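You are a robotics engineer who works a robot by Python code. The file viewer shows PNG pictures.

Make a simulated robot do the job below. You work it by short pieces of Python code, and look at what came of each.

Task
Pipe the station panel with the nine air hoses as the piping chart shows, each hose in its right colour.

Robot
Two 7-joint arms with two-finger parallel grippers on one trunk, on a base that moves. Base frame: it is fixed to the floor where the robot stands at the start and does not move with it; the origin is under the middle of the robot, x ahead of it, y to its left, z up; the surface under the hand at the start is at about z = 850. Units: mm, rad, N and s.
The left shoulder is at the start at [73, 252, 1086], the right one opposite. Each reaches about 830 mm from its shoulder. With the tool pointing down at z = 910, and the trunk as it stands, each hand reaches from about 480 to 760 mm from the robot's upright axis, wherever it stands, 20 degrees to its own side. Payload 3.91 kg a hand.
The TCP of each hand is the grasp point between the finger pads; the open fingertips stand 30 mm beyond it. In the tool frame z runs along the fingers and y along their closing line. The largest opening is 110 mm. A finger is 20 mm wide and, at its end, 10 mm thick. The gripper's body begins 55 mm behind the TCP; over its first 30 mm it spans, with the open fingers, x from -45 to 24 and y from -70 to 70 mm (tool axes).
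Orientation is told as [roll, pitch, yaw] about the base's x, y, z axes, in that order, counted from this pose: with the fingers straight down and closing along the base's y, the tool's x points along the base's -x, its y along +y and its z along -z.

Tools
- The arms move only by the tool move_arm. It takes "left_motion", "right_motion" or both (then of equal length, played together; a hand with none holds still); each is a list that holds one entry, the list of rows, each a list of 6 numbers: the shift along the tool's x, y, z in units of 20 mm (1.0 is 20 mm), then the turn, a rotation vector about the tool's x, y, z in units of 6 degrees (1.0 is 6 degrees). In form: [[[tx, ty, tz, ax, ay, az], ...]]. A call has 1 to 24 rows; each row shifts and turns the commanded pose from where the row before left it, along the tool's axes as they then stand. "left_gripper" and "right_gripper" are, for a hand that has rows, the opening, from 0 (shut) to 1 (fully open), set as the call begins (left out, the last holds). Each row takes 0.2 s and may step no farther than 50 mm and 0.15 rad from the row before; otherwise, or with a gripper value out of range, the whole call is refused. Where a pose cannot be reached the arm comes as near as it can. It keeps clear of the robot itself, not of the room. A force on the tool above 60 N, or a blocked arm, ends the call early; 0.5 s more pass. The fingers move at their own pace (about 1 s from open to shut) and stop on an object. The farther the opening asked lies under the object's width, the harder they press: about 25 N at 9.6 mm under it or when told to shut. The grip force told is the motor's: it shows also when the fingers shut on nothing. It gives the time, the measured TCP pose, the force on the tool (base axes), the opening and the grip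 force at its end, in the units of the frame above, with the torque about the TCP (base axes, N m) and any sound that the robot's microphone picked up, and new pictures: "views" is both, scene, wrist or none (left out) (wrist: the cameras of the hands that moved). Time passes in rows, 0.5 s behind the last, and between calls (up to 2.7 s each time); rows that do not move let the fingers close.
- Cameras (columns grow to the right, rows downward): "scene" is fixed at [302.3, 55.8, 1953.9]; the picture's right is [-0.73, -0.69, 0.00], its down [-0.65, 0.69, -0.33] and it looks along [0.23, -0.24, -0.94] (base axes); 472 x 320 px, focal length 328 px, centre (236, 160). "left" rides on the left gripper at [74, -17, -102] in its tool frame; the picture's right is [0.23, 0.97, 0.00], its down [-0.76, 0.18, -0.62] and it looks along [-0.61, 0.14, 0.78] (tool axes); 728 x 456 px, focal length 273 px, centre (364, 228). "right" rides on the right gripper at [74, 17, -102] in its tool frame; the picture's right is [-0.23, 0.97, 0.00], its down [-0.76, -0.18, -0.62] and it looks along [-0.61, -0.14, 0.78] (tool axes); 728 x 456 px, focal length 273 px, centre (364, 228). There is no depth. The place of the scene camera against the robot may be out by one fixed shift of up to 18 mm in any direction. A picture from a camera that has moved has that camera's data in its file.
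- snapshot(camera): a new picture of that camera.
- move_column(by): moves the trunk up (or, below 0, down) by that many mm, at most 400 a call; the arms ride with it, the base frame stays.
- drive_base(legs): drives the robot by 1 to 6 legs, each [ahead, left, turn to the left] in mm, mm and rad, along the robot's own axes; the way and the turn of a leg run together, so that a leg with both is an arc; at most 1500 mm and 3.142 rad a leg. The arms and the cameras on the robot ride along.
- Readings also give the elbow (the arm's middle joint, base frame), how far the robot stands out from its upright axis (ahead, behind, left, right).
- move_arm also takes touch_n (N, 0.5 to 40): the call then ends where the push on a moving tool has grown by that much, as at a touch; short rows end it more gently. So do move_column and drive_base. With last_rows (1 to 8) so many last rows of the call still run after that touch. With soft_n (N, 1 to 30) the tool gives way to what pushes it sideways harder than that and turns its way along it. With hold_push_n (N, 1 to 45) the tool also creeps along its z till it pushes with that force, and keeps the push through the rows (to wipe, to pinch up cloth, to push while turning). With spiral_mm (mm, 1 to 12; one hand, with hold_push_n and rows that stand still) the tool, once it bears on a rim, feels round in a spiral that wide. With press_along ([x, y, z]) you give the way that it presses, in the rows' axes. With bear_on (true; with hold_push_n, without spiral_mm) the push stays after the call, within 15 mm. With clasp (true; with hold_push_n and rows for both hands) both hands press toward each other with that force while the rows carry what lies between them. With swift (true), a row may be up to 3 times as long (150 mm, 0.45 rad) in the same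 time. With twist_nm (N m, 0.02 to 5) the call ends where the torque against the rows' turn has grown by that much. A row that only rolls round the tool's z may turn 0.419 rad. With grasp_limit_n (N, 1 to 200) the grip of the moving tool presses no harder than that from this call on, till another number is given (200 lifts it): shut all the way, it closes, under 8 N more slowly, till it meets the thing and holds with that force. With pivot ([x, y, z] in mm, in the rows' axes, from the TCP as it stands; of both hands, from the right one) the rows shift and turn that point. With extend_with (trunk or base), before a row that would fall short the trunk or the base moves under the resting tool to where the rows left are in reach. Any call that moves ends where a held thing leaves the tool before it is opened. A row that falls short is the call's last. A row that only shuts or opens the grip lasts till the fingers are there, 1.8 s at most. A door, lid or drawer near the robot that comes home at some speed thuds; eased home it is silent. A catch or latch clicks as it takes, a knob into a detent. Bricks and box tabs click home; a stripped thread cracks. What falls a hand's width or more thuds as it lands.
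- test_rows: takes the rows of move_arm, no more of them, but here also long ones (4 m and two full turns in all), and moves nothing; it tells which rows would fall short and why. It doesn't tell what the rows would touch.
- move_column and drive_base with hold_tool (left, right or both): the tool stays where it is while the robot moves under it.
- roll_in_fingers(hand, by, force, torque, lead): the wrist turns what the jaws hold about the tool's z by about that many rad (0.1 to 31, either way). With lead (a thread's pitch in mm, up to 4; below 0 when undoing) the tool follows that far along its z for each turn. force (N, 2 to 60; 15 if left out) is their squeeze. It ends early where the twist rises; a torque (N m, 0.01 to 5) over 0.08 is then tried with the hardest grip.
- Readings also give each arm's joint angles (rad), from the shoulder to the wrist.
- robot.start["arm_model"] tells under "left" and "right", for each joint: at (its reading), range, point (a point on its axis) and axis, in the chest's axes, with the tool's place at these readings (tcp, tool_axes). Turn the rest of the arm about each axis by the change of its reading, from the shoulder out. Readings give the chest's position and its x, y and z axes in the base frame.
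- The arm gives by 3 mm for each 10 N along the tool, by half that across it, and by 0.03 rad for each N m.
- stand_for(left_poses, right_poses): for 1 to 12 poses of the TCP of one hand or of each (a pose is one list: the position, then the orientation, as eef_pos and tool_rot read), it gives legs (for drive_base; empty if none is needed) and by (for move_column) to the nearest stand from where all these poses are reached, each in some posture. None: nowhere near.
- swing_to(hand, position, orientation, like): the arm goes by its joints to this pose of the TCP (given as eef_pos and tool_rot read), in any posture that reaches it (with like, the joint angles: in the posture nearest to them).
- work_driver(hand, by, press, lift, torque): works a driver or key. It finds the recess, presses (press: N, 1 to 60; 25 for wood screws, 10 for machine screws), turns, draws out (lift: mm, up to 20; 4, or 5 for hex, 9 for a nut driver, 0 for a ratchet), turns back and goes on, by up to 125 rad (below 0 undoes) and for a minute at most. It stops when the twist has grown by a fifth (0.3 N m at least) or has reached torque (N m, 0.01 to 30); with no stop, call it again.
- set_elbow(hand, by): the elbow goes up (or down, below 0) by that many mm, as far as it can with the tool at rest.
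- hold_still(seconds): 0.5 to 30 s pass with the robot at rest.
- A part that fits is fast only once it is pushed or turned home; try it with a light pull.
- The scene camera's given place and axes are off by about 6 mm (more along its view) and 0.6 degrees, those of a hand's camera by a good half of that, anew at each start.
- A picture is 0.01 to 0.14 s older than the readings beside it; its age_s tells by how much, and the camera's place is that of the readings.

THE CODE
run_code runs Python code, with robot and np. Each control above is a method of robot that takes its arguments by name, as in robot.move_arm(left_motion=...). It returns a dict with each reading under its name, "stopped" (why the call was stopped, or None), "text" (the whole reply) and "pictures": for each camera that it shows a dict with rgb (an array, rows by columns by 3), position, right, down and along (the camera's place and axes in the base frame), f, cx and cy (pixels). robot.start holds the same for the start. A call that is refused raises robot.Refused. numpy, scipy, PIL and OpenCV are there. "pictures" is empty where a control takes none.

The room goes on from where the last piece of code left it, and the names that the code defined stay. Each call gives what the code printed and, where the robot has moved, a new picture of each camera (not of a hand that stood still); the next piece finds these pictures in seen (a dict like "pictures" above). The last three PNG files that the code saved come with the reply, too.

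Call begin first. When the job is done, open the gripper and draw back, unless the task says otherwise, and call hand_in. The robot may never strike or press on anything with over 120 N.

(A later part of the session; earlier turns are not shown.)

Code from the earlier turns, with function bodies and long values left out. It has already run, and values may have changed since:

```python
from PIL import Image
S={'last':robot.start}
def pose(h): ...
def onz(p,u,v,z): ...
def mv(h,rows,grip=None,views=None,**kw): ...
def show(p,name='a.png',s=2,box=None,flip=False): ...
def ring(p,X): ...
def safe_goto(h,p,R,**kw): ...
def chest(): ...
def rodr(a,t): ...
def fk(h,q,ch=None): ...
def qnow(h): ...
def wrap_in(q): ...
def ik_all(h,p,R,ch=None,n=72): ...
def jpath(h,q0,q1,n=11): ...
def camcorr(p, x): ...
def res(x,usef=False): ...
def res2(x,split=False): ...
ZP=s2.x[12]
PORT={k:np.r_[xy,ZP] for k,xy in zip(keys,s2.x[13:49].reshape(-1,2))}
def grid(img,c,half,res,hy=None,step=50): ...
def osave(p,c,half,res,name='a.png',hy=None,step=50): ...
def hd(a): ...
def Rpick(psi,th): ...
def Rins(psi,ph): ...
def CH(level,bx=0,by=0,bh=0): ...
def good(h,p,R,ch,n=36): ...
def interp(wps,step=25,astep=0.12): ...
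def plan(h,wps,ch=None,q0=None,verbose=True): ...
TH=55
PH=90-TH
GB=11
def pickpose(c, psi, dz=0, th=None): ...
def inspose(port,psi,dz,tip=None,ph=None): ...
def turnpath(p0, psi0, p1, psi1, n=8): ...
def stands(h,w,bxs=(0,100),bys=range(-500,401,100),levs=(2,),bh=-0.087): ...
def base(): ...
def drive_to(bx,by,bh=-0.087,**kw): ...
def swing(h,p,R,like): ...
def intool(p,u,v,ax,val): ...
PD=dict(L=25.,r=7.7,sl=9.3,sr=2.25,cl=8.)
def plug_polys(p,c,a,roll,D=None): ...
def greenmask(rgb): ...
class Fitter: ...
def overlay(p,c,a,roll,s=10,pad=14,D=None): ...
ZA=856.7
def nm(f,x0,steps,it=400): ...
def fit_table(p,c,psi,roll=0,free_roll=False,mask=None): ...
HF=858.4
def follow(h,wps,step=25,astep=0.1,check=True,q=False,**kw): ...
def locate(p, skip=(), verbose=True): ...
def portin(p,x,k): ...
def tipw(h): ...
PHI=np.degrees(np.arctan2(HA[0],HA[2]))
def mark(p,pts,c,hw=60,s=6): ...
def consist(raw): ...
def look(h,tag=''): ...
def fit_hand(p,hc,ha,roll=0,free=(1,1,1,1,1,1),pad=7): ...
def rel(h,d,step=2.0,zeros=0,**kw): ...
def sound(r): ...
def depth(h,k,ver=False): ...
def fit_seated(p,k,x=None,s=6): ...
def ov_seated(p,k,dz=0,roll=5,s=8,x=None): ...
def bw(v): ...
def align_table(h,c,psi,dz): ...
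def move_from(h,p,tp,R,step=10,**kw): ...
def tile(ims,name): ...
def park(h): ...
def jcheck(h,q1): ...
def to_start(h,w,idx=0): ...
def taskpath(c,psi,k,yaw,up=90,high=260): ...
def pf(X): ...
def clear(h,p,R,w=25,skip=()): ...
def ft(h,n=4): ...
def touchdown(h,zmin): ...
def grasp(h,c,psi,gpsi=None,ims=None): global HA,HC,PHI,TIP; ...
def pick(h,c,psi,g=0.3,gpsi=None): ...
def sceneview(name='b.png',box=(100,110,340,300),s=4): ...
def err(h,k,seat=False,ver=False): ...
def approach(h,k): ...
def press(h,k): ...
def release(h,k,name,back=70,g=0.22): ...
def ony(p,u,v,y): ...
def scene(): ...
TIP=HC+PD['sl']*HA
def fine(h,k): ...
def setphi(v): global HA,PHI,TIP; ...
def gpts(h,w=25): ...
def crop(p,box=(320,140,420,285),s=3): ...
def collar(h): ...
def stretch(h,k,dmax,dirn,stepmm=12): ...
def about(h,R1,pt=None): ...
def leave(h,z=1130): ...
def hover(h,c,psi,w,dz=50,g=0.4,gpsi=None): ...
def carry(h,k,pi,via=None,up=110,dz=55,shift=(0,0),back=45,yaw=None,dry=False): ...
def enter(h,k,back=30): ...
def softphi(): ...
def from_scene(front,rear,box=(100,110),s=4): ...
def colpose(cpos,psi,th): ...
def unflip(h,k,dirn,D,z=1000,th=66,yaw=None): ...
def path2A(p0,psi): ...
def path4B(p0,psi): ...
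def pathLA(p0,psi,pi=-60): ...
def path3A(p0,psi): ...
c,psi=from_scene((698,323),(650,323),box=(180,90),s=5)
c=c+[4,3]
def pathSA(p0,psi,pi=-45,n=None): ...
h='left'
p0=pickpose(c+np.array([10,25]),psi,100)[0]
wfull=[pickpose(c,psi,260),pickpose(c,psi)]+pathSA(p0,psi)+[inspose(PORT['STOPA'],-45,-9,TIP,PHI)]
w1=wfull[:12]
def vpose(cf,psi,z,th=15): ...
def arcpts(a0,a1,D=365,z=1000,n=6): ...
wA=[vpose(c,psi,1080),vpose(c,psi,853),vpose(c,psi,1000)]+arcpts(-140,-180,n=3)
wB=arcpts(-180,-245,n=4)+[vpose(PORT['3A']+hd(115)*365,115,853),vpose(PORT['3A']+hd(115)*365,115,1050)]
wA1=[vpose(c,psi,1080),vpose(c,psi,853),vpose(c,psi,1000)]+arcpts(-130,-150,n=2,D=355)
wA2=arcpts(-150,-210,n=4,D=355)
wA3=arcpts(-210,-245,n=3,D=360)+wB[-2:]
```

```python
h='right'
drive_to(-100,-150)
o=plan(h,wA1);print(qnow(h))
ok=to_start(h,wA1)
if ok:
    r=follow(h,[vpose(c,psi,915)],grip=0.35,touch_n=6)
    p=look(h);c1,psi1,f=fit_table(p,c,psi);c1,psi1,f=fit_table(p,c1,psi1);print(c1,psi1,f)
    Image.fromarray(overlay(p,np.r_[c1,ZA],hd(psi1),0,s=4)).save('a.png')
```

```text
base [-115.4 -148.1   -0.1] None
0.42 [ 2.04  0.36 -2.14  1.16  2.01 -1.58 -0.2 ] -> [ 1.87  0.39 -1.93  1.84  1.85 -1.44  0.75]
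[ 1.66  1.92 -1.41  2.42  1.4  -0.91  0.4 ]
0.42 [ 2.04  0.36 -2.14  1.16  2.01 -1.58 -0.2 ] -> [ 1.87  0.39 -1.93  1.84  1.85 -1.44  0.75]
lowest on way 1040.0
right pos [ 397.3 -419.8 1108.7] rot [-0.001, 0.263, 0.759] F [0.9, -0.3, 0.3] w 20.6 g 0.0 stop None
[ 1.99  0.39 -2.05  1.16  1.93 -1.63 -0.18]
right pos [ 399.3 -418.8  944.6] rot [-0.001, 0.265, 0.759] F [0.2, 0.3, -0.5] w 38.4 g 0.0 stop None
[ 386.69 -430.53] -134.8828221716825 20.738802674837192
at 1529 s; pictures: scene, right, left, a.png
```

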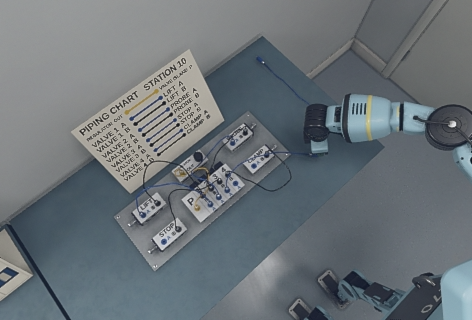

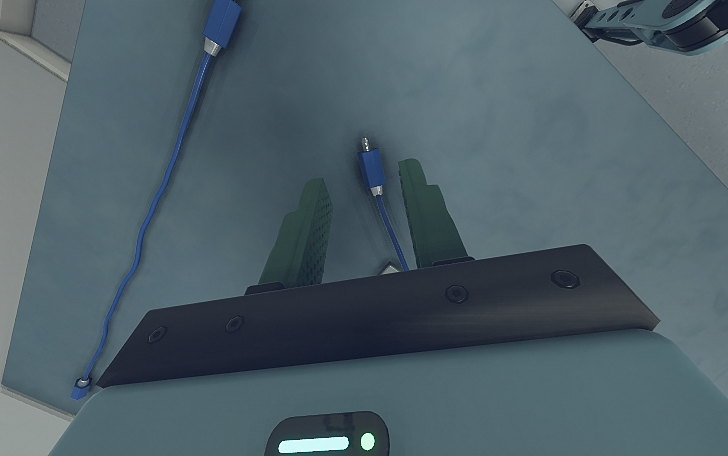

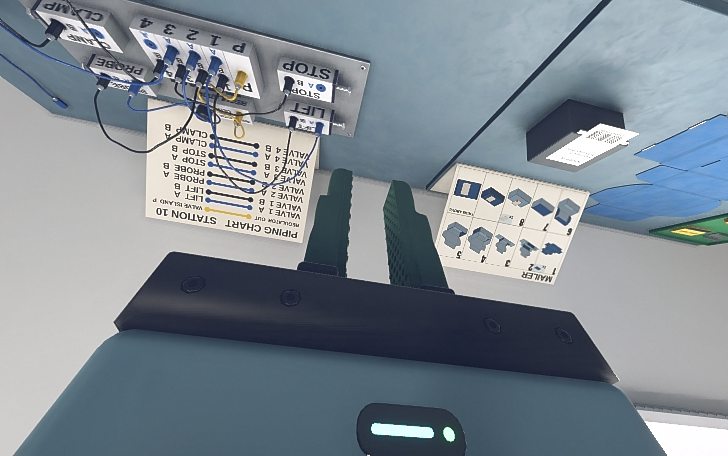

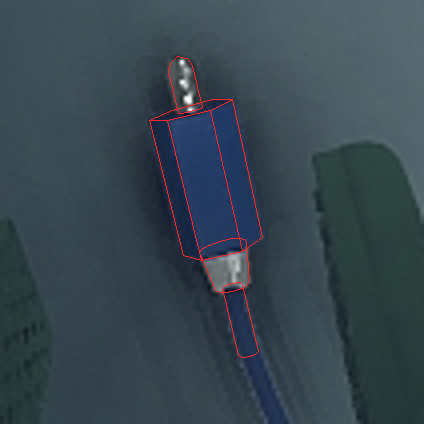

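```python
c,psi=c1,psi1
r=move_from(h,p,*vpose(c,psi,874),step=5,grip=0.28,touch_n=6);print(r['stopped'])
p=look(h);c,psi,f=fit_table(p,c,psi);print(c,psi,f)
r=move_from(h,p,*vpose(c,psi,856.5),step=3,touch_n=6);print(r['stopped'])
F=touchdown(h,vpose(c,psi,852.6)[0][2]-3);print(F,pose(h)[0],vpose(c,psi,852.6)[0])
p=look(h);c,psi,f=fit_table(p,c,psi);print(c,psi,f)
tp,R=vpose(c,psi,853);tp[2]=p['tcp'][2]+(0.5*F[2]+0.1 if F else 0)
move_from(h,p,tp,R,step=1)
r=mv(h,[[0]*6],0)
p=look(h);c,psi,f=fit_table(p,c,psi);HC=p['R'].T@(np.r_[c,ZA]-p['tcp']);HA=p['R'].T@hd(psi)
print('width',S['last'][h+'_gripper_width'],S['last'][h+'_finger_force'],'HC',HC,HA)
r=rel(h,[0,0,35],step=8,touch_n=6);print(r['stopped'],r[h+'_ft_force'])
sceneview()
```

```text
None
[ 387.67 -430.58] -134.6959918588284 20.51145213267887
None
[-0.8, -0.04, 4.75] [ 401.7 -417.3  882.1] [ 400.87 -417.24  881.58]
[ 387.49 -431.01] -134.50508090469447 20.471611392343974
width 14.6 25.3 HC [11.08 -0.84 29.87] [ 0.97 -0.01  0.25]
None [-0.3, 0.5, -0.5]
at 1544 s; pictures: scene, right, b.png
```

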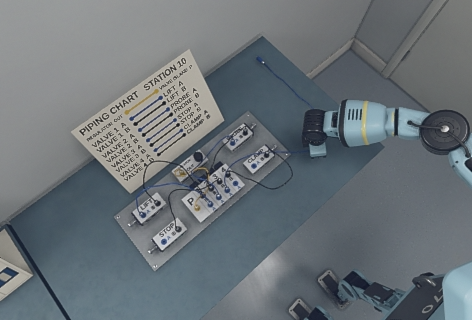

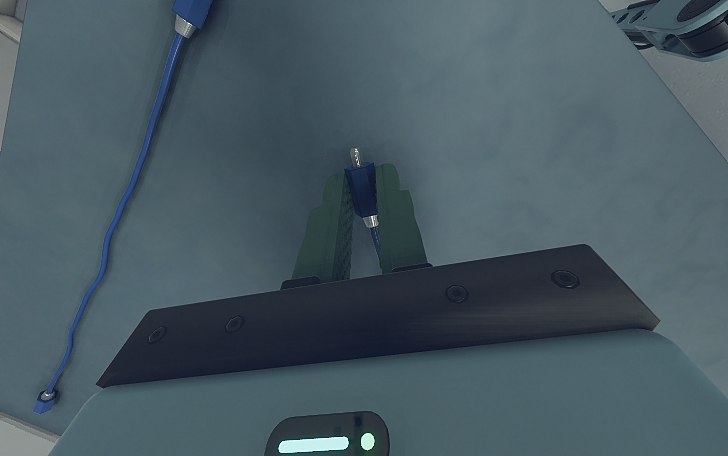

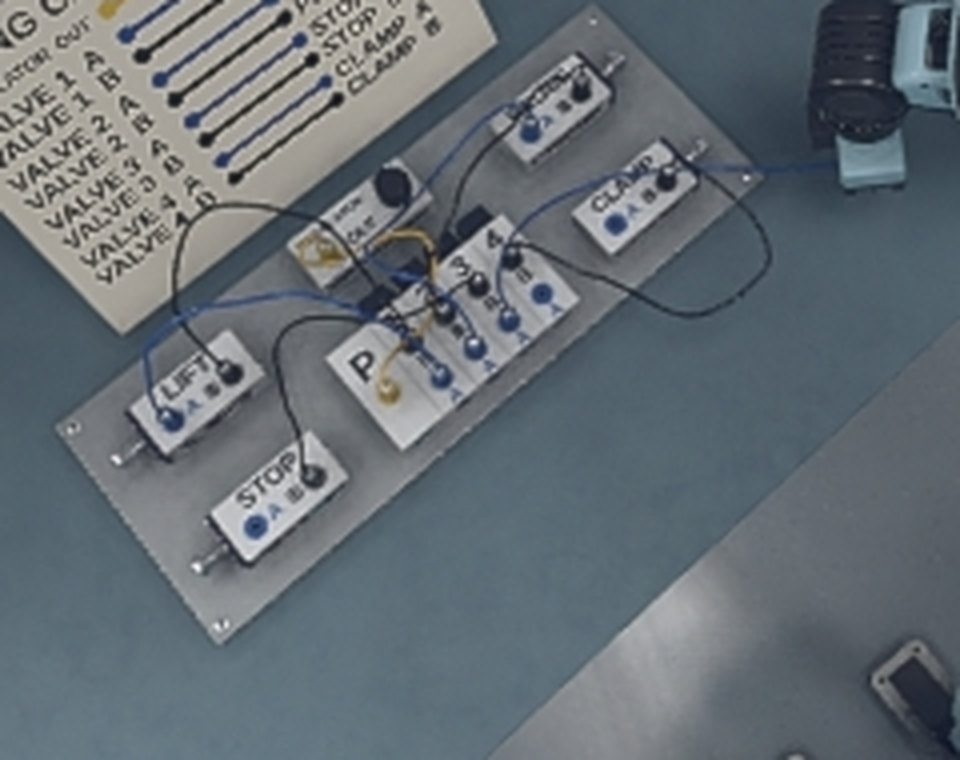

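```python
w=[vpose(c,psi,1000)]+arcpts(-128,-150,n=3,D=360)
r=follow(h,w,touch_n=4)
print(np.linalg.norm(collar(h)-PORT['3A']-[0,0,34]))
sceneview()
```

```text
right pos [ 228.4 -279.  1026. ] rot [-0.005, 0.268, 0.529] F [0.6, -0.5, -0.3] w 14.6 g 24.7 stop None
332.9729947024247
at 1558 s; pictures: scene, right, b.png
```

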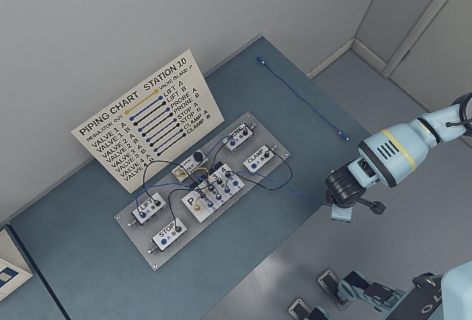

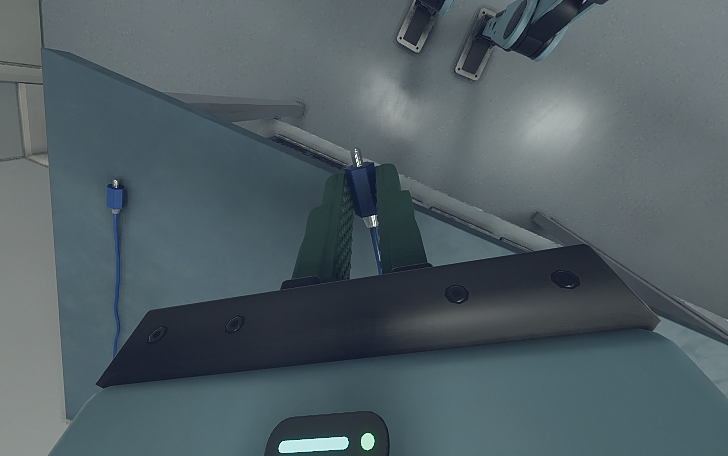

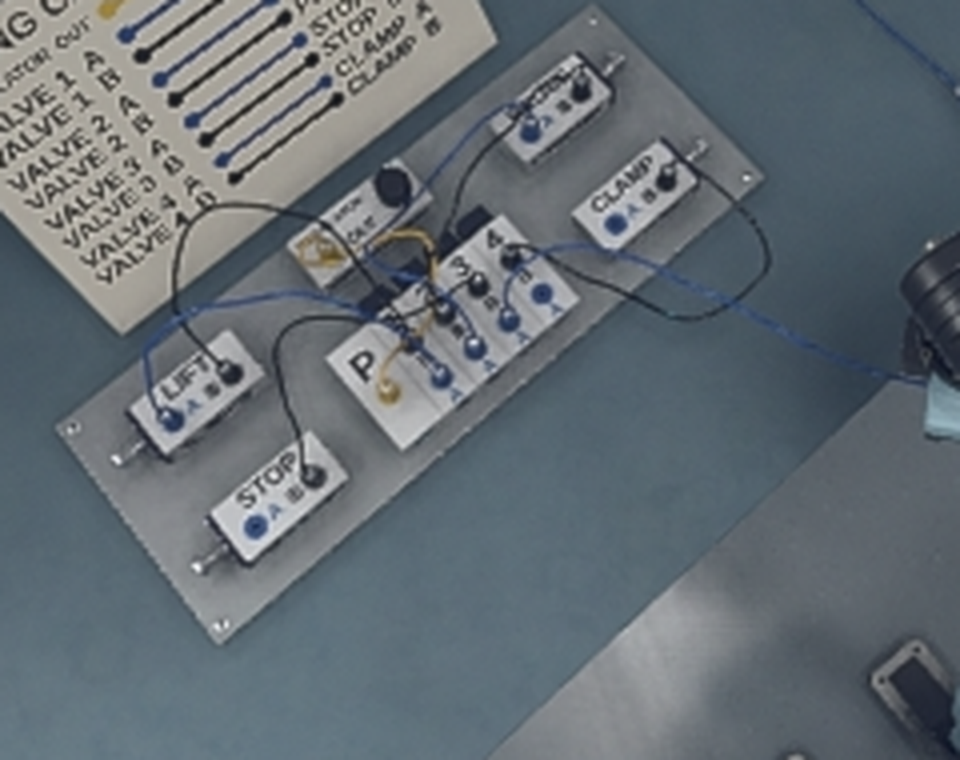

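```python
r=drive_to(-220,100,hold_tool='right');print(pose(h)[0],qnow(h))
if not r['stopped']:
    r=follow(h,arcpts(-160,-210,n=5,D=375),touch_n=4)
print(np.linalg.norm(collar(h)-PORT['3A']-[0,0,34]))
sceneview()
```

```text
base [-209.1    96.     -0.09] None
[ 228.2 -280.9 1026.7] [ 1.98  0.73 -2.18  1.49  1.84 -1.45  0.02]
right pos [ 215.6   70.2 1030.7] rot [0.003, 0.26, -0.522] F [0.9, -0.7, -0.4] w 14.6 g 25.4 stop None
349.1281673671823
at 1579 s; pictures: scene, right, left, b.png
```

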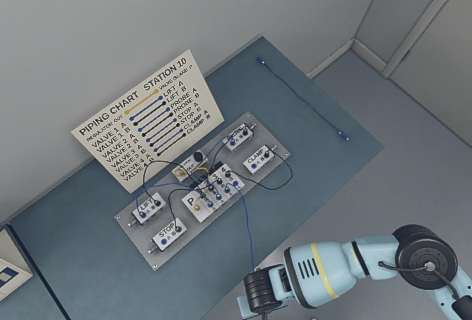

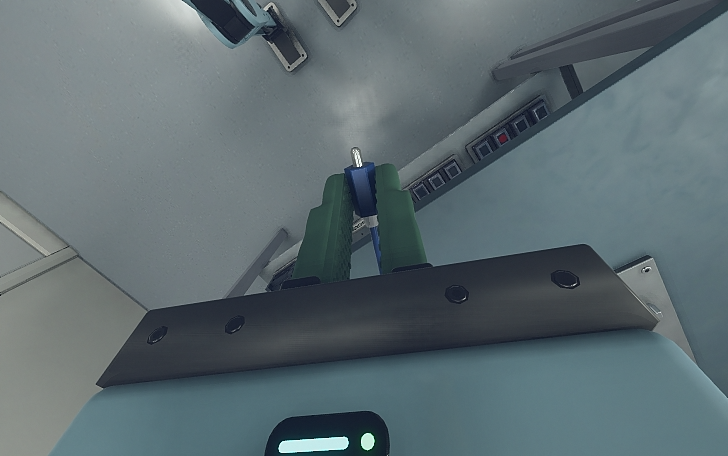

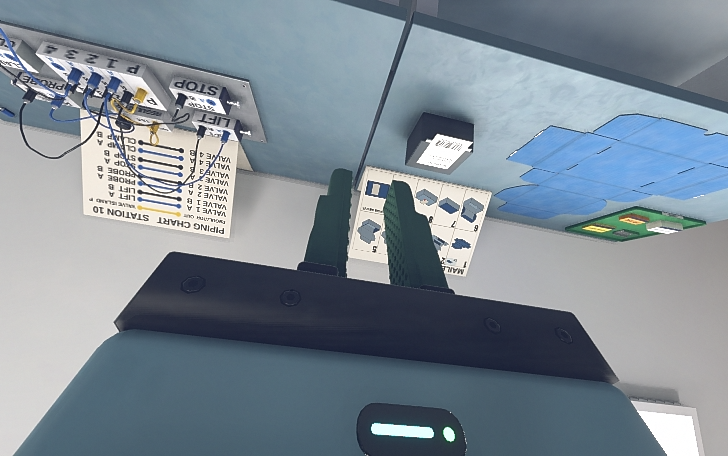

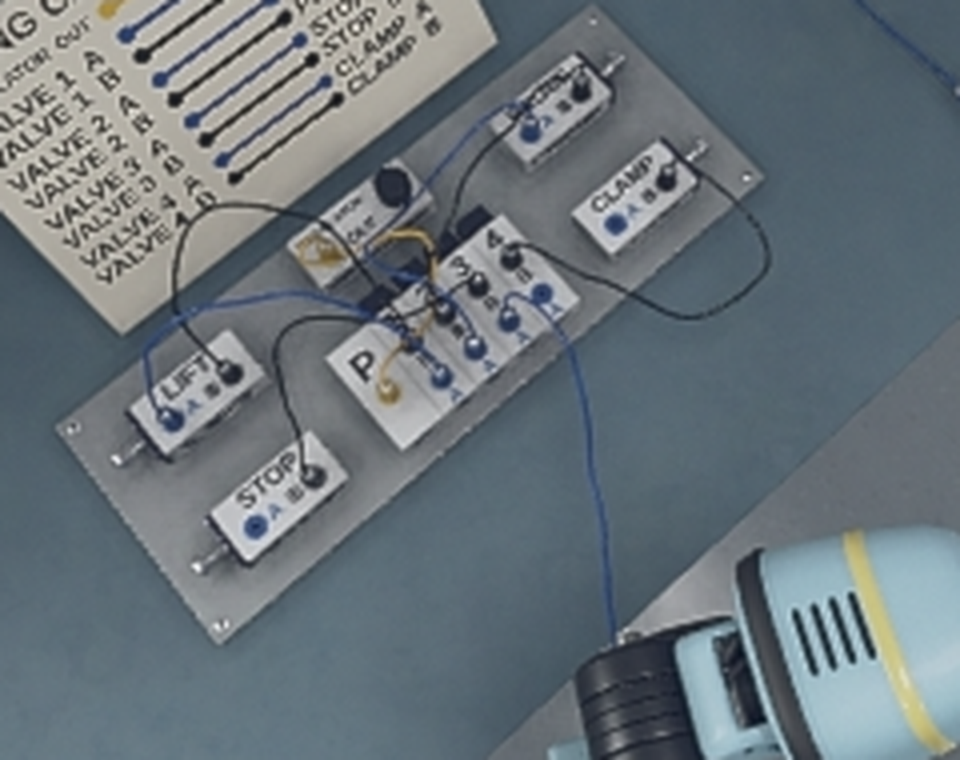

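```python
r=drive_to(-140,290,hold_tool='right');print(pose(h)[0],qnow(h))
if not r['stopped']:
    r=follow(h,arcpts(-220,-247,n=4,D=385),touch_n=4)
print(np.linalg.norm(collar(h)-PORT['3A']-[0,0,34]),qnow(h))
sceneview()
```

```text
base [-118.3   295.2    -0.09] None
[ 214.3   69.4 1031. ] [ 2.09  0.73 -2.21  2.01  1.98 -1.13  1.46]
right pos [ 378.1  229.4 1027.6] rot [-0.001, 0.261, -1.17] F [0.4, 0.5, -0.3] w 14.6 g 24.9 stop None
360.4349719479901 [ 1.9   0.17 -2.09  1.25  2.2  -1.09  1.93]
at 1594 s; pictures: scene, right, left, b.png
```

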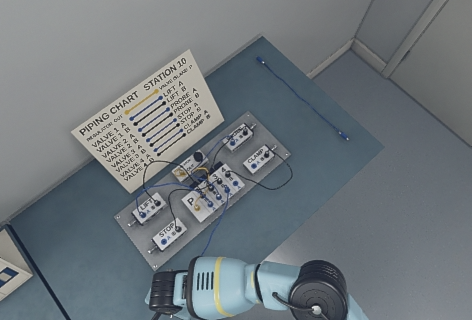

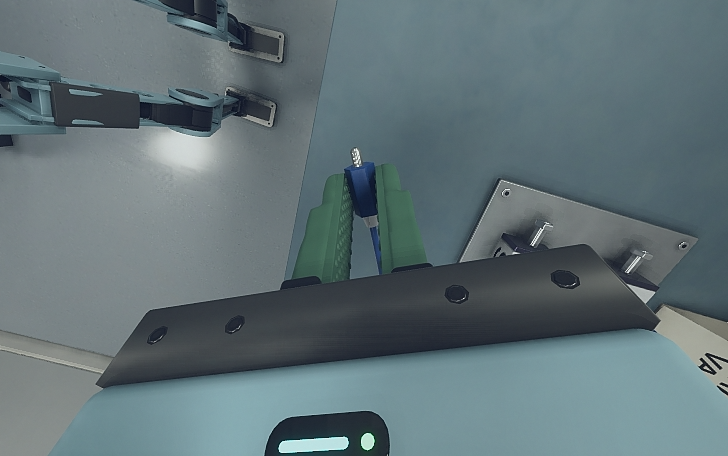

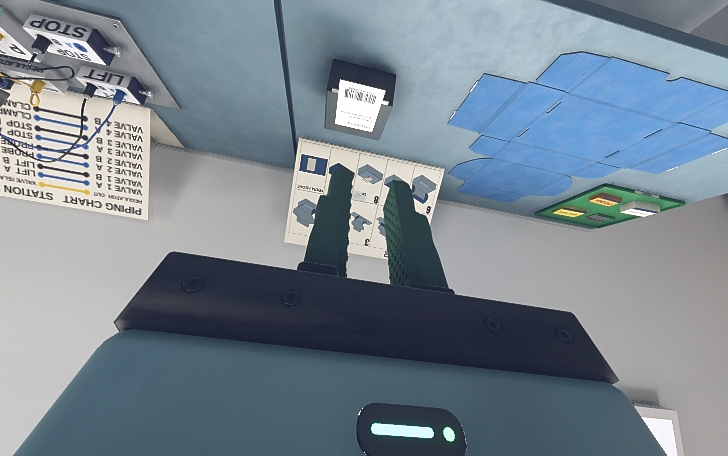

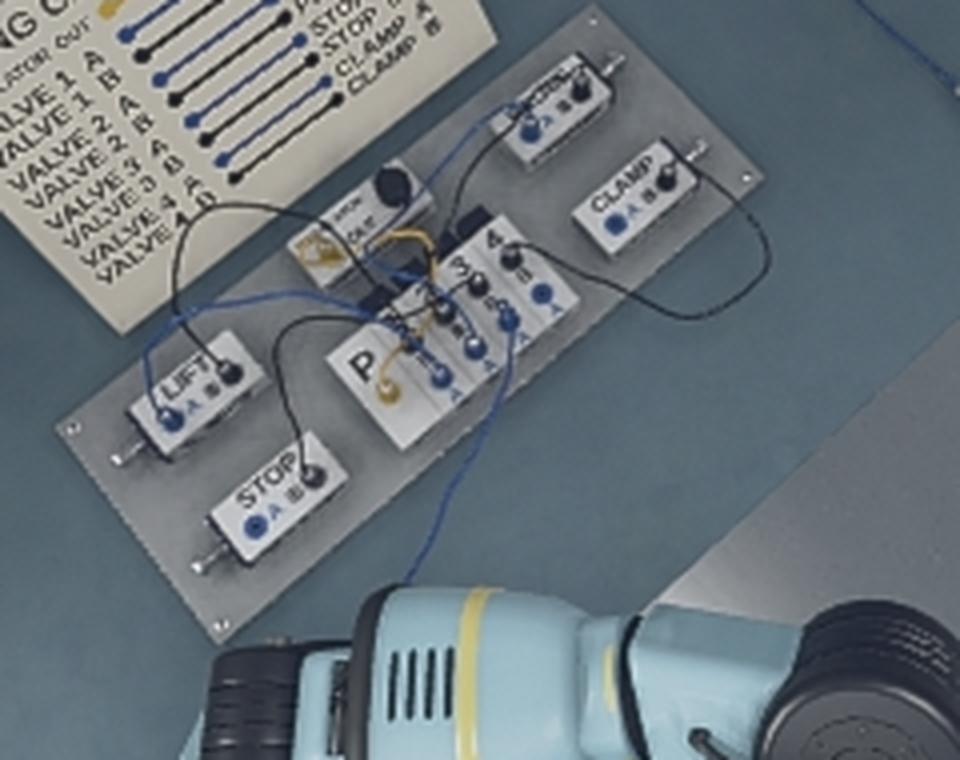

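```python
for a in (104,107,110,113):
    cf=PORT['3A']+hd(a)*372;print(a,cf[:2].round(),clear('left',*pickpose(cf,a),33))
r=follow(h,arcpts(-252,-258,n=2,D=390,z=990)+[vpose(PORT['3A']+hd(108)*378,108,920),vpose(PORT['3A']+hd(109)*373,109,868)],touch_n=4)
print(np.linalg.norm(collar(h)-PORT['3A']-[0,0,34]),qnow(h))
p=look('left');show(p,'a.png',3,(0,0,300,200),True)
sceneview()
```

```text
104 [433. 252.] {'finger': (39.6, 'plate'), 'body': (0.8, 'STOP'), 'cam': (120.0, 'plugSTOPB')}
107 [414. 247.] {'finger': (53.9, 'plate'), 'body': (11.0, 'STOP'), 'cam': (127.8, 'plugSTOPB')}
110 [396. 241.] {'finger': (67.1, 'plate'), 'body': (20.3, 'table'), 'cam': (129.8, 'table')}
113 [378. 233.] {'finger': (79.2, 'plate'), 'body': (20.3, 'table'), 'cam': (129.8, 'table')}
right pos [410.4 225.1 898.3] rot [0.0, 0.26, -1.244] F [-0.7, 0.0, -0.2] w 14.6 g 24.8 stop None
341.35474301978013 [ 1.61  0.04 -2.13  0.89  2.17 -1.01  1.8 ]
at 1603 s; pictures: scene, right, a.png, b.png
```

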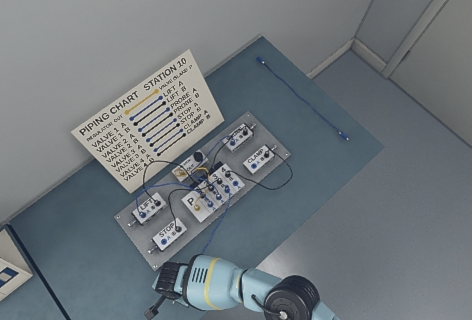

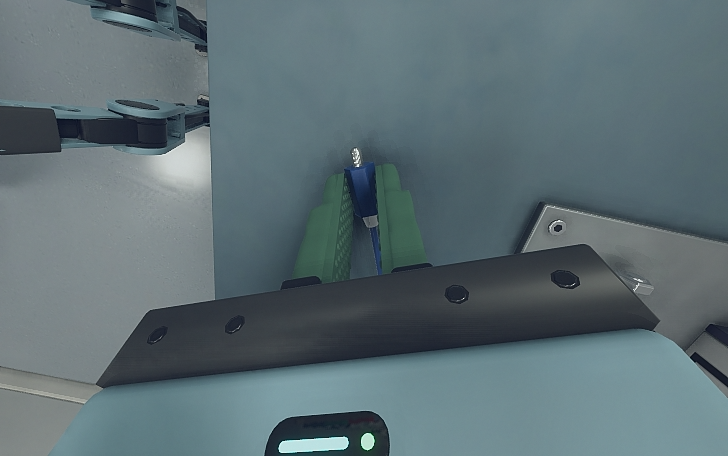

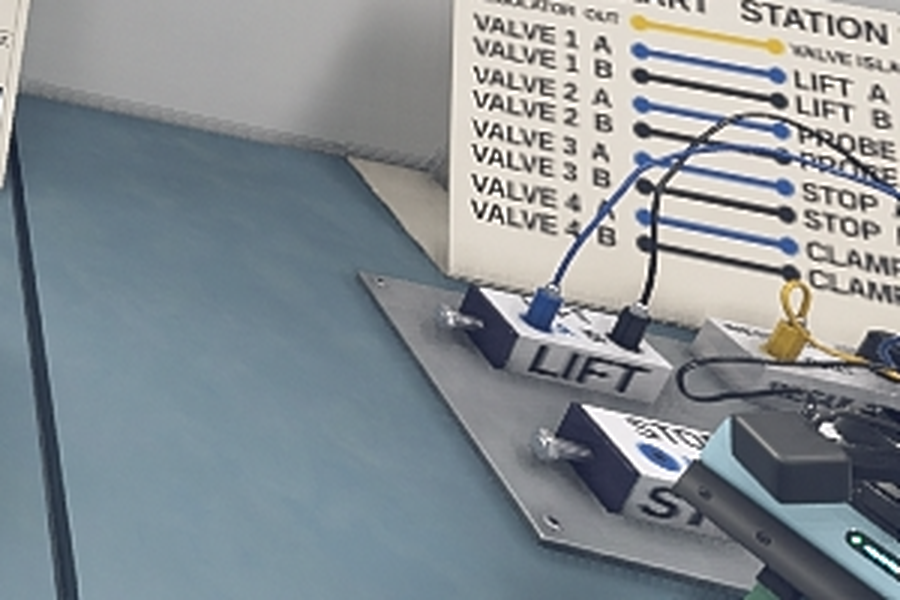

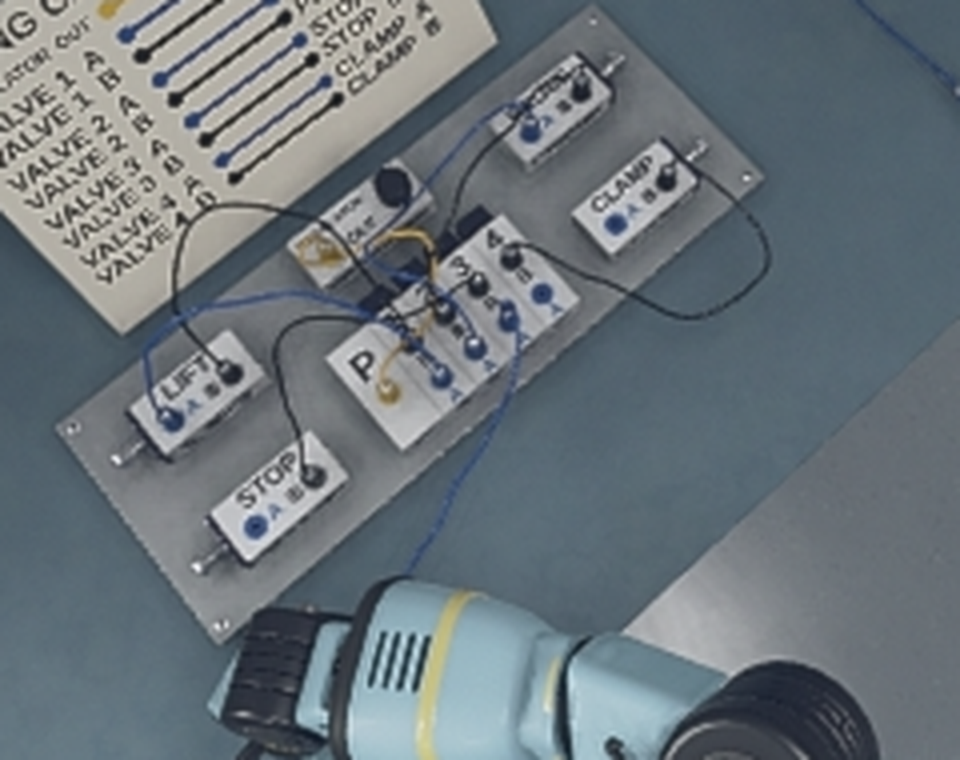

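```python
cf=PORT['3A']+hd(110)*376
r=follow(h,[vpose(cf,110,856)],step=4,touch_n=4)
F=touchdown(h,vpose(c,psi,852.6)[0][2]-2);print(F,pose(h)[0])
if F is not None: rel(h,[0,0,0.42*F[2]+0.3])
mv(h,[[0]*6],0.19);mv(h,[[0]*6],0.3)
r=rel(h,[0,0,60],step=8,touch_n=4);print(r['stopped'])
p=look(h);c1,psi1,f=fit_table(p,cf[:2],110);c1,psi1,f=fit_table(p,c1,psi1);print(c1,psi1,f)
Image.fromarray(overlay(p,np.r_[c1,ZA],hd(psi1),0,s=4)).save('a.png')
```

```text
right pos [399.6 226.3 883.7] rot [-0.002, 0.262, -1.214] F [0.6, 0.0, -0.3] w 14.6 g 25.4 stop None
[0.17, 0.46, 1.92] [399.3 225.8 883.6]
None
[393.9  244.05] 114.97515956451598 21.988845083981595
at 1611 s; pictures: scene, right, a.png
```

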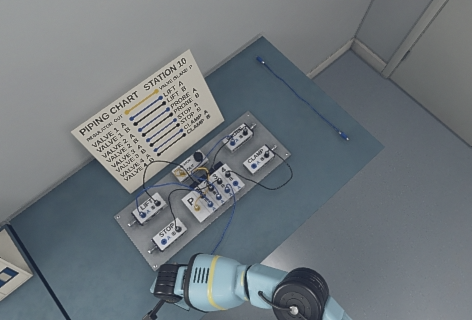

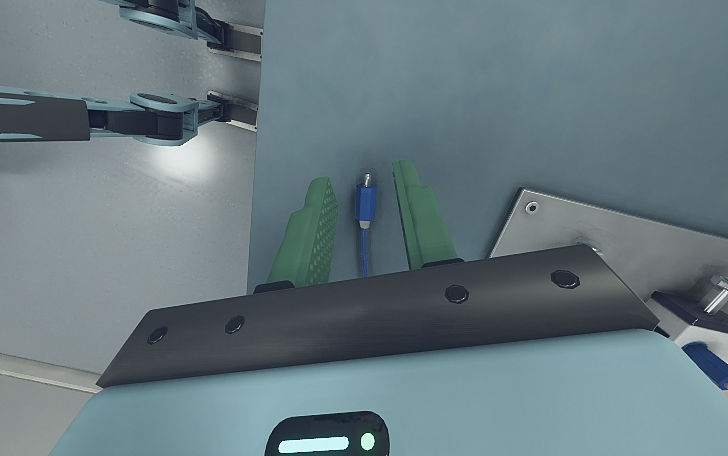

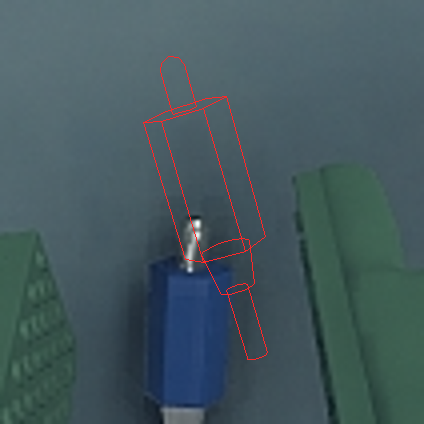

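```python
a=onz(p,366.5,187,ZA);b=onz(p,365,220,ZA);c=a[:2];psi=np.degrees(np.arctan2(*(a-b)[1::-1]));print(c,psi)
c,psi,f=fit_table(p,c,psi);c,psi,f=fit_table(p,c,psi);print(c,psi,f)
Image.fromarray(overlay(p,np.r_[c,ZA],hd(psi),0,s=4)).save('a.png')
r=rel(h,[0,0,170],step=25,touch_n=4)
print(clear('right',*pickpose(c,psi),33))
for hh in ('left','right'):
    for pi in (-70,-50):
        w=taskpath(c,psi,'STOPA',pi-(psi-180))
        print(hh,pi,[(float(b[0]),)+b[2:] for b in stands(hh,w,bxs=(-100,0,80),bys=range(-150,751,150))[:3]])
sceneview(box=(100,130,340,320))
```

```text
[399.06 215.  ] 95.50415943405015
[399.29 216.02] 94.80166393421618 20.590648929632383
{'finger': (74.7, 'plate'), 'body': (20.3, 'table'), 'cam': (116.6, 'plugSTOPB')}
left -70 [(0.19, 80, 0, [2.3, 0.2, -2.3, 2.1, 2.1, -1.8, 0.1]), (0.16, 0, 0, [2.3, 0.1, -2.4, 1.8, 2.0, -1.8, -0.2]), (0.13, -100, -150, [2.2, 0.4, -2.4, 1.5, -1.6, 1.8, 2.5])]
left -50 [(0.19, 80, 0, [2.3, 0.2, -2.3, 2.1, 2.1, -1.8, 0.1]), (0.16, 0, 0, [2.3, 0.1, -2.4, 1.8, 2.0, -1.8, -0.2]), (0.13, -100, -150, [2.2, 0.4, -2.4, 1.5, -1.6, 1.8, 2.5])]
right -70 [(0.52, -100, 450, [1.4, 0.9, -1.1, 1.4, 2.2, -1.4, 1.9]), (0.5, 0, 600, [2.0, 1.3, -2.1, 1.5, -0.5, 1.5, -1.7]), (0.43, 0, 450, [1.2, 1.2, -1.0, 1.9, -0.8, 1.3, -1.2])]
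right -50 [(0.61, -100, 450, [1.8, 0.9, -1.8, 1.4, -0.5, 1.2, -1.5]), (0.5, 0, 450, [1.2, 1.2, -1.0, 1.9, -0.8, 1.3, -1.2]), (0.48, 0, 300, [1.4, 0.9, -1.3, 2.0, 2.1, -1.0, 2.3])]
at 1618 s; pictures: scene, right, a.png, b.png
```

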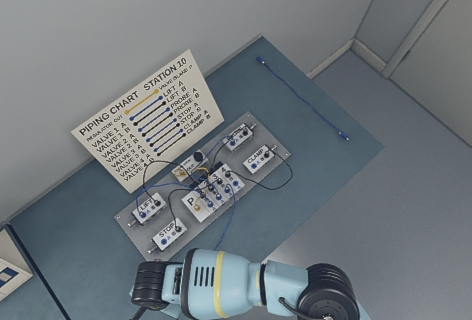

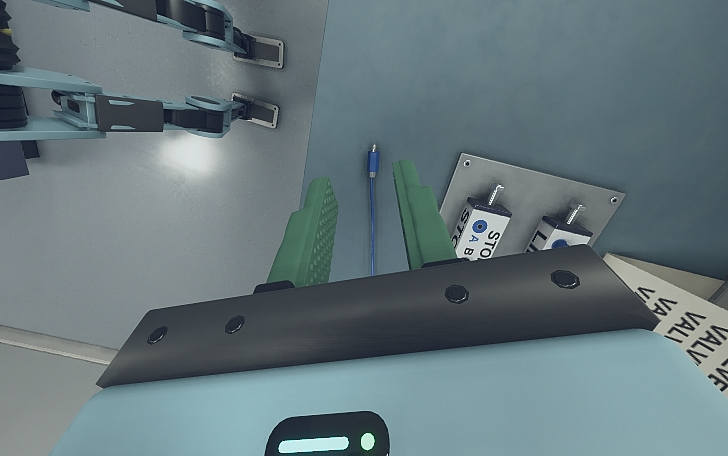

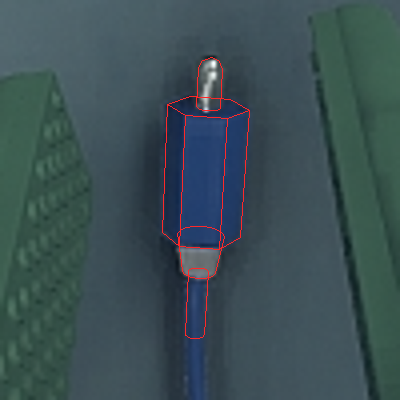

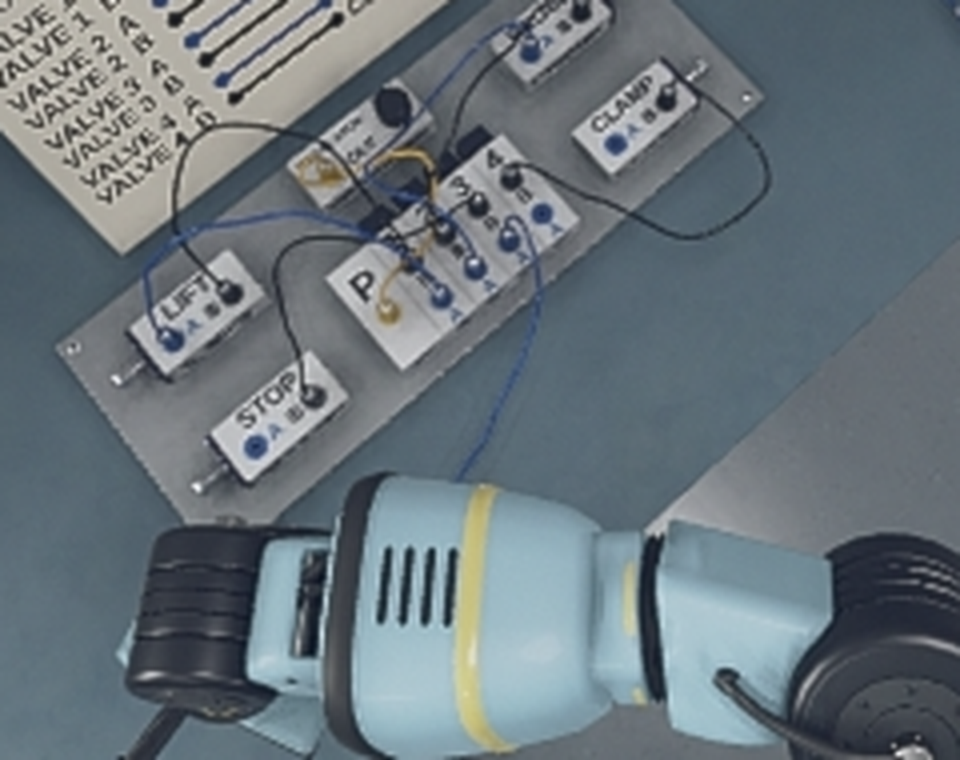

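```python
h='right';pi=-60;k='STOPA'
w=taskpath(c,psi,k,pi-(psi-180))
drive_to(-60,430)
o_=hover(h,c,psi,w)
if o_:
    c,psi,_=o_
    if pick(h,c,psi,g=0.28): softphi();print(PHI,TIP)
```

```text
base [-23.   424.8   -0.09] None
0.51 [ 1.26  0.95 -1.    1.65  2.2  -1.36  2.  ] -> [ 1.56  0.32 -1.92  1.22  1.   -1.4   2.04]
0.51 [ 1.69  1.02 -1.61  1.65 -0.65  1.17 -1.33] -> [ 1.56  0.32 -1.92  1.22 -2.15  1.4  -1.1 ]
lowest on way 1076.0
right pos [ 402.6  179.  1136. ] rot [0.005, 0.96, -1.481] F [-0.4, -0.5, -0.2] w 32.5 g 0.1 stop None
[ 1.24  0.94 -0.97  1.65  2.19 -1.38  2.01]
[398.96 216.33] 95.0774803804382 24.432487319765652
fit [398.92 216.29] 95.2 24.6 {'finger': (75.8, 'plate'), 'body': (20.3, 'table'), 'cam': (116.6, 'plugSTOPB')}
fit [398.36 216.63] 95.1 25.6
touch [-0.13, -0.16, 2.56] z 875.8 hc [ 4.83 -0.38 40.76] 95.1
width 14.8 25.1 HC [ 3.42 -0.7  40.42] [ 0.57 -0.01  0.82]
in hand [ 3.75 -0.42 39.12 32.73 -0.4  -0.44] 36.8 None
34.31763021664656 [ 9.05 -0.42 46.89]
at 1647 s; pictures: scene, right, left, a.png
```

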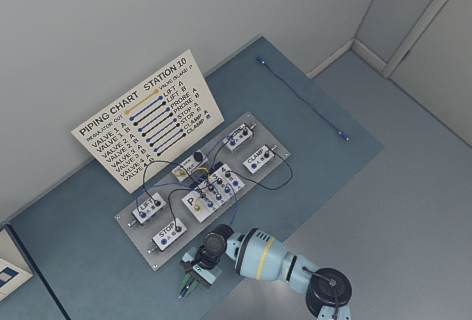

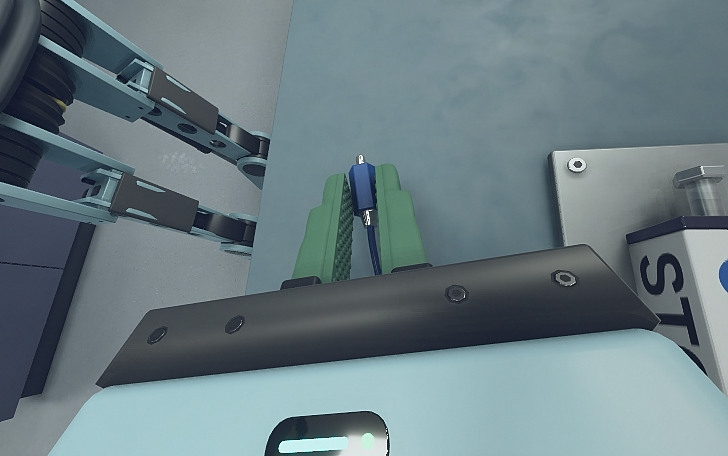

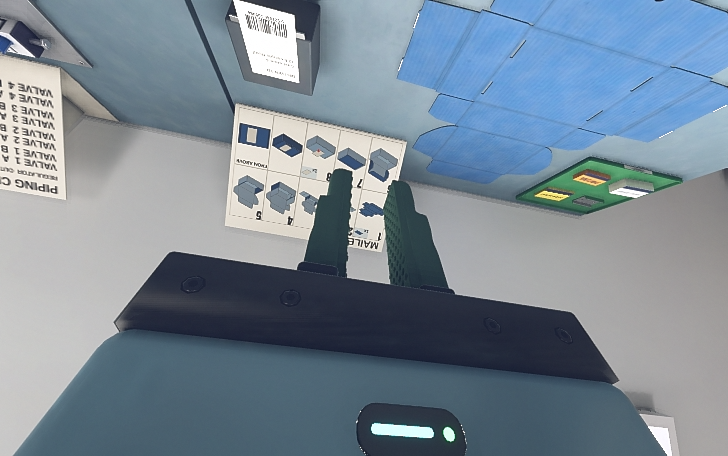

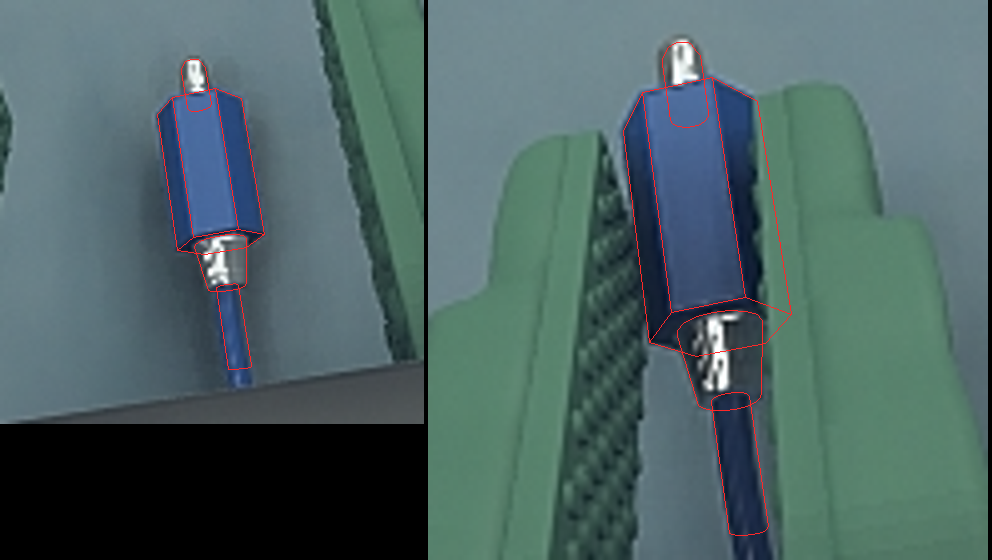

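```python
z=1000;dz=z-(ZP+34);cp=PORT['3A']+hd(96)*np.sqrt(345**2-dz*dz);cp[2]=z
cp0=collar(h);cp0[2]=985
r=follow(h,[colpose(cp0,95,55),colpose(cp,96,60)],touch_n=4)
stretch(h,'3A',372,hd(96),10)
sceneview(box=(100,130,340,320))
```

```text
right pos [ 486.3  224.7 1018.6] rot [-0.002, 1.044, -1.471] F [-0.5, -0.1, -0.4] w 14.8 g 25.0 stop None
[ 0.18 -0.22 -0.13] None 355.0
[ 0.16 -0.19 -0.06] None 365.0
[ 0.19 -0.02 -0.77] None 372.0
at 1660 s; pictures: scene, right, a.png, b.png
```

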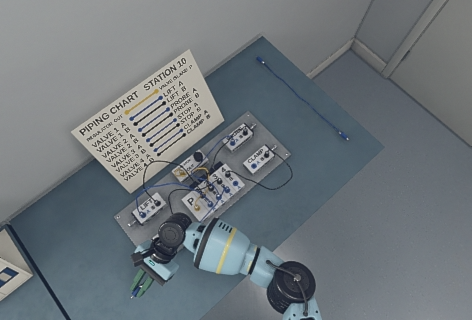

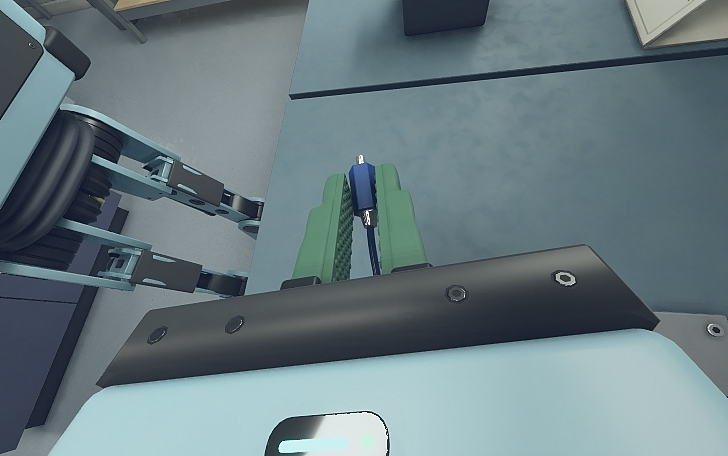

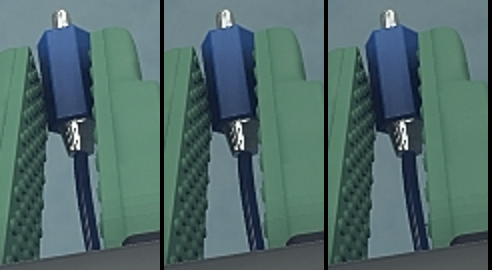

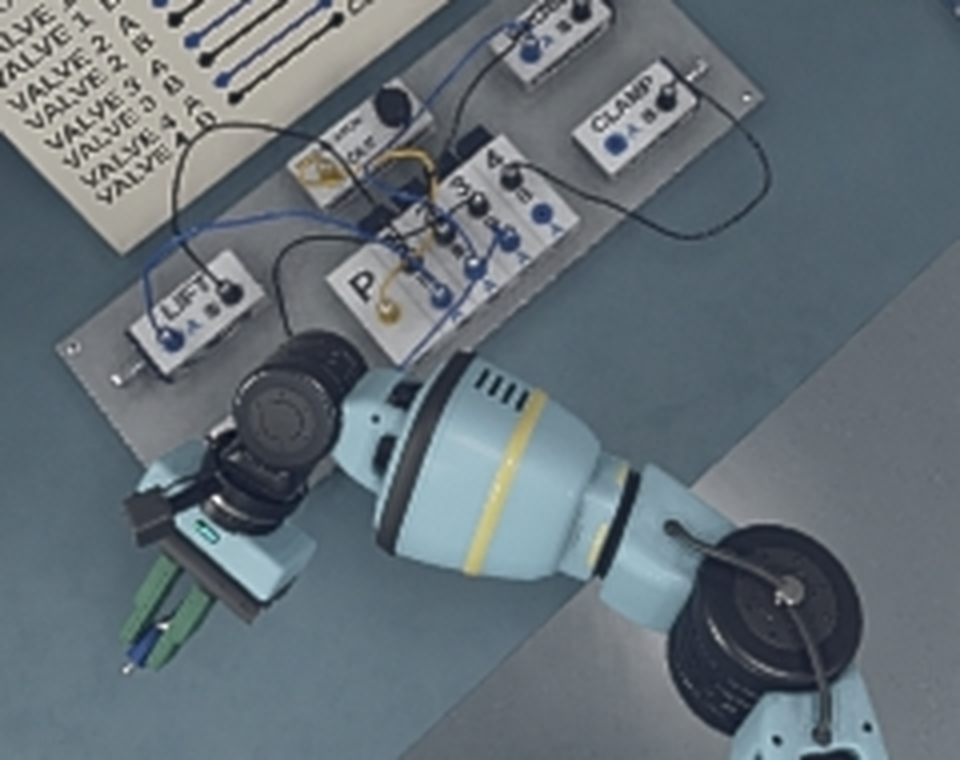

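```python
ok=carry(h,'STOPA',-60,shift=(3,-30),dz=60,back=35);print(ok)
p=look(h);x,f,im=fit_hand(p,HC,HA);print(x,f);Image.fromarray(im).save('a.png')
sceneview(box=(100,130,340,320))
```

```text
yaw 24 min clearance (75.2, 'STOP') ins {'finger': (4.0, 'STOP'), 'body': (76.9, 'STOP'), 'cam': (93.7, 'table')}
right pos [524.6 192.  995.4] rot [0.001, -0.607, -1.043] F [0.2, 0.3, 0.2] w 14.8 g 25.1 stop None
True
[ 4.   -0.37 39.36 35.83  0.11  0.31] 38.45458423957464
at 1668 s; pictures: scene, right, a.png, b.png
```

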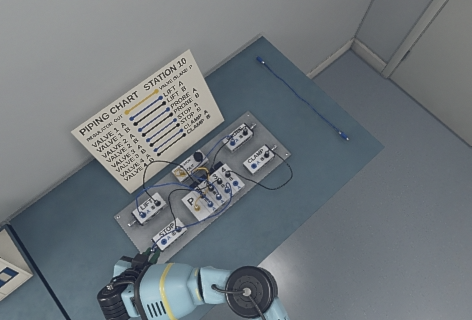

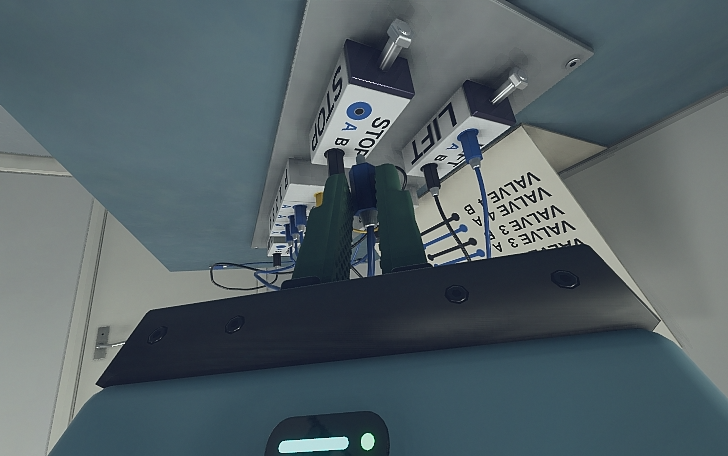

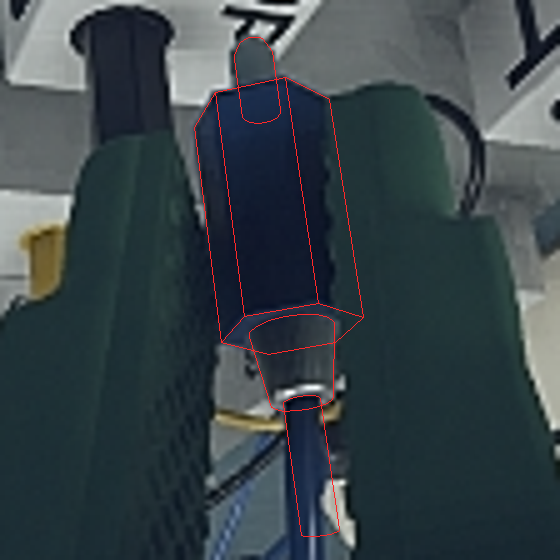

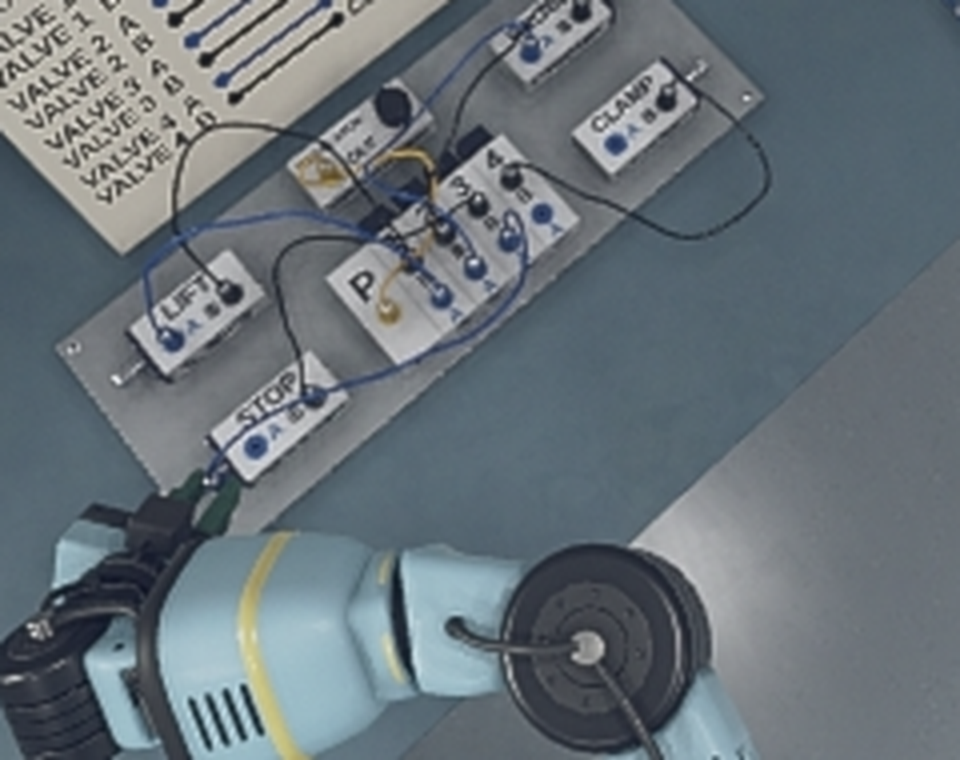

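```python
ok=enter(h,'STOPA',back=20);print(ok)
```

```text
rings ['STOPA'] d [-0.13  0.5  -0.19] rot [-0.0002, -0.0001, -0.0] rms 0.0
rings ['STOPA'] d [ 0.52 -0.16  0.12] rot [0.0001, 0.0001, -0.0001] rms 0.0
d [-0.44  0.57 14.65]
rings ['STOPA'] d [-0.14  0.42 -0.16] rot [-0.0001, -0.0, -0.0] rms 0.0
d [-0.28 -0.02  4.79]
True
at 1674 s; pictures: scene, right, a.png
```

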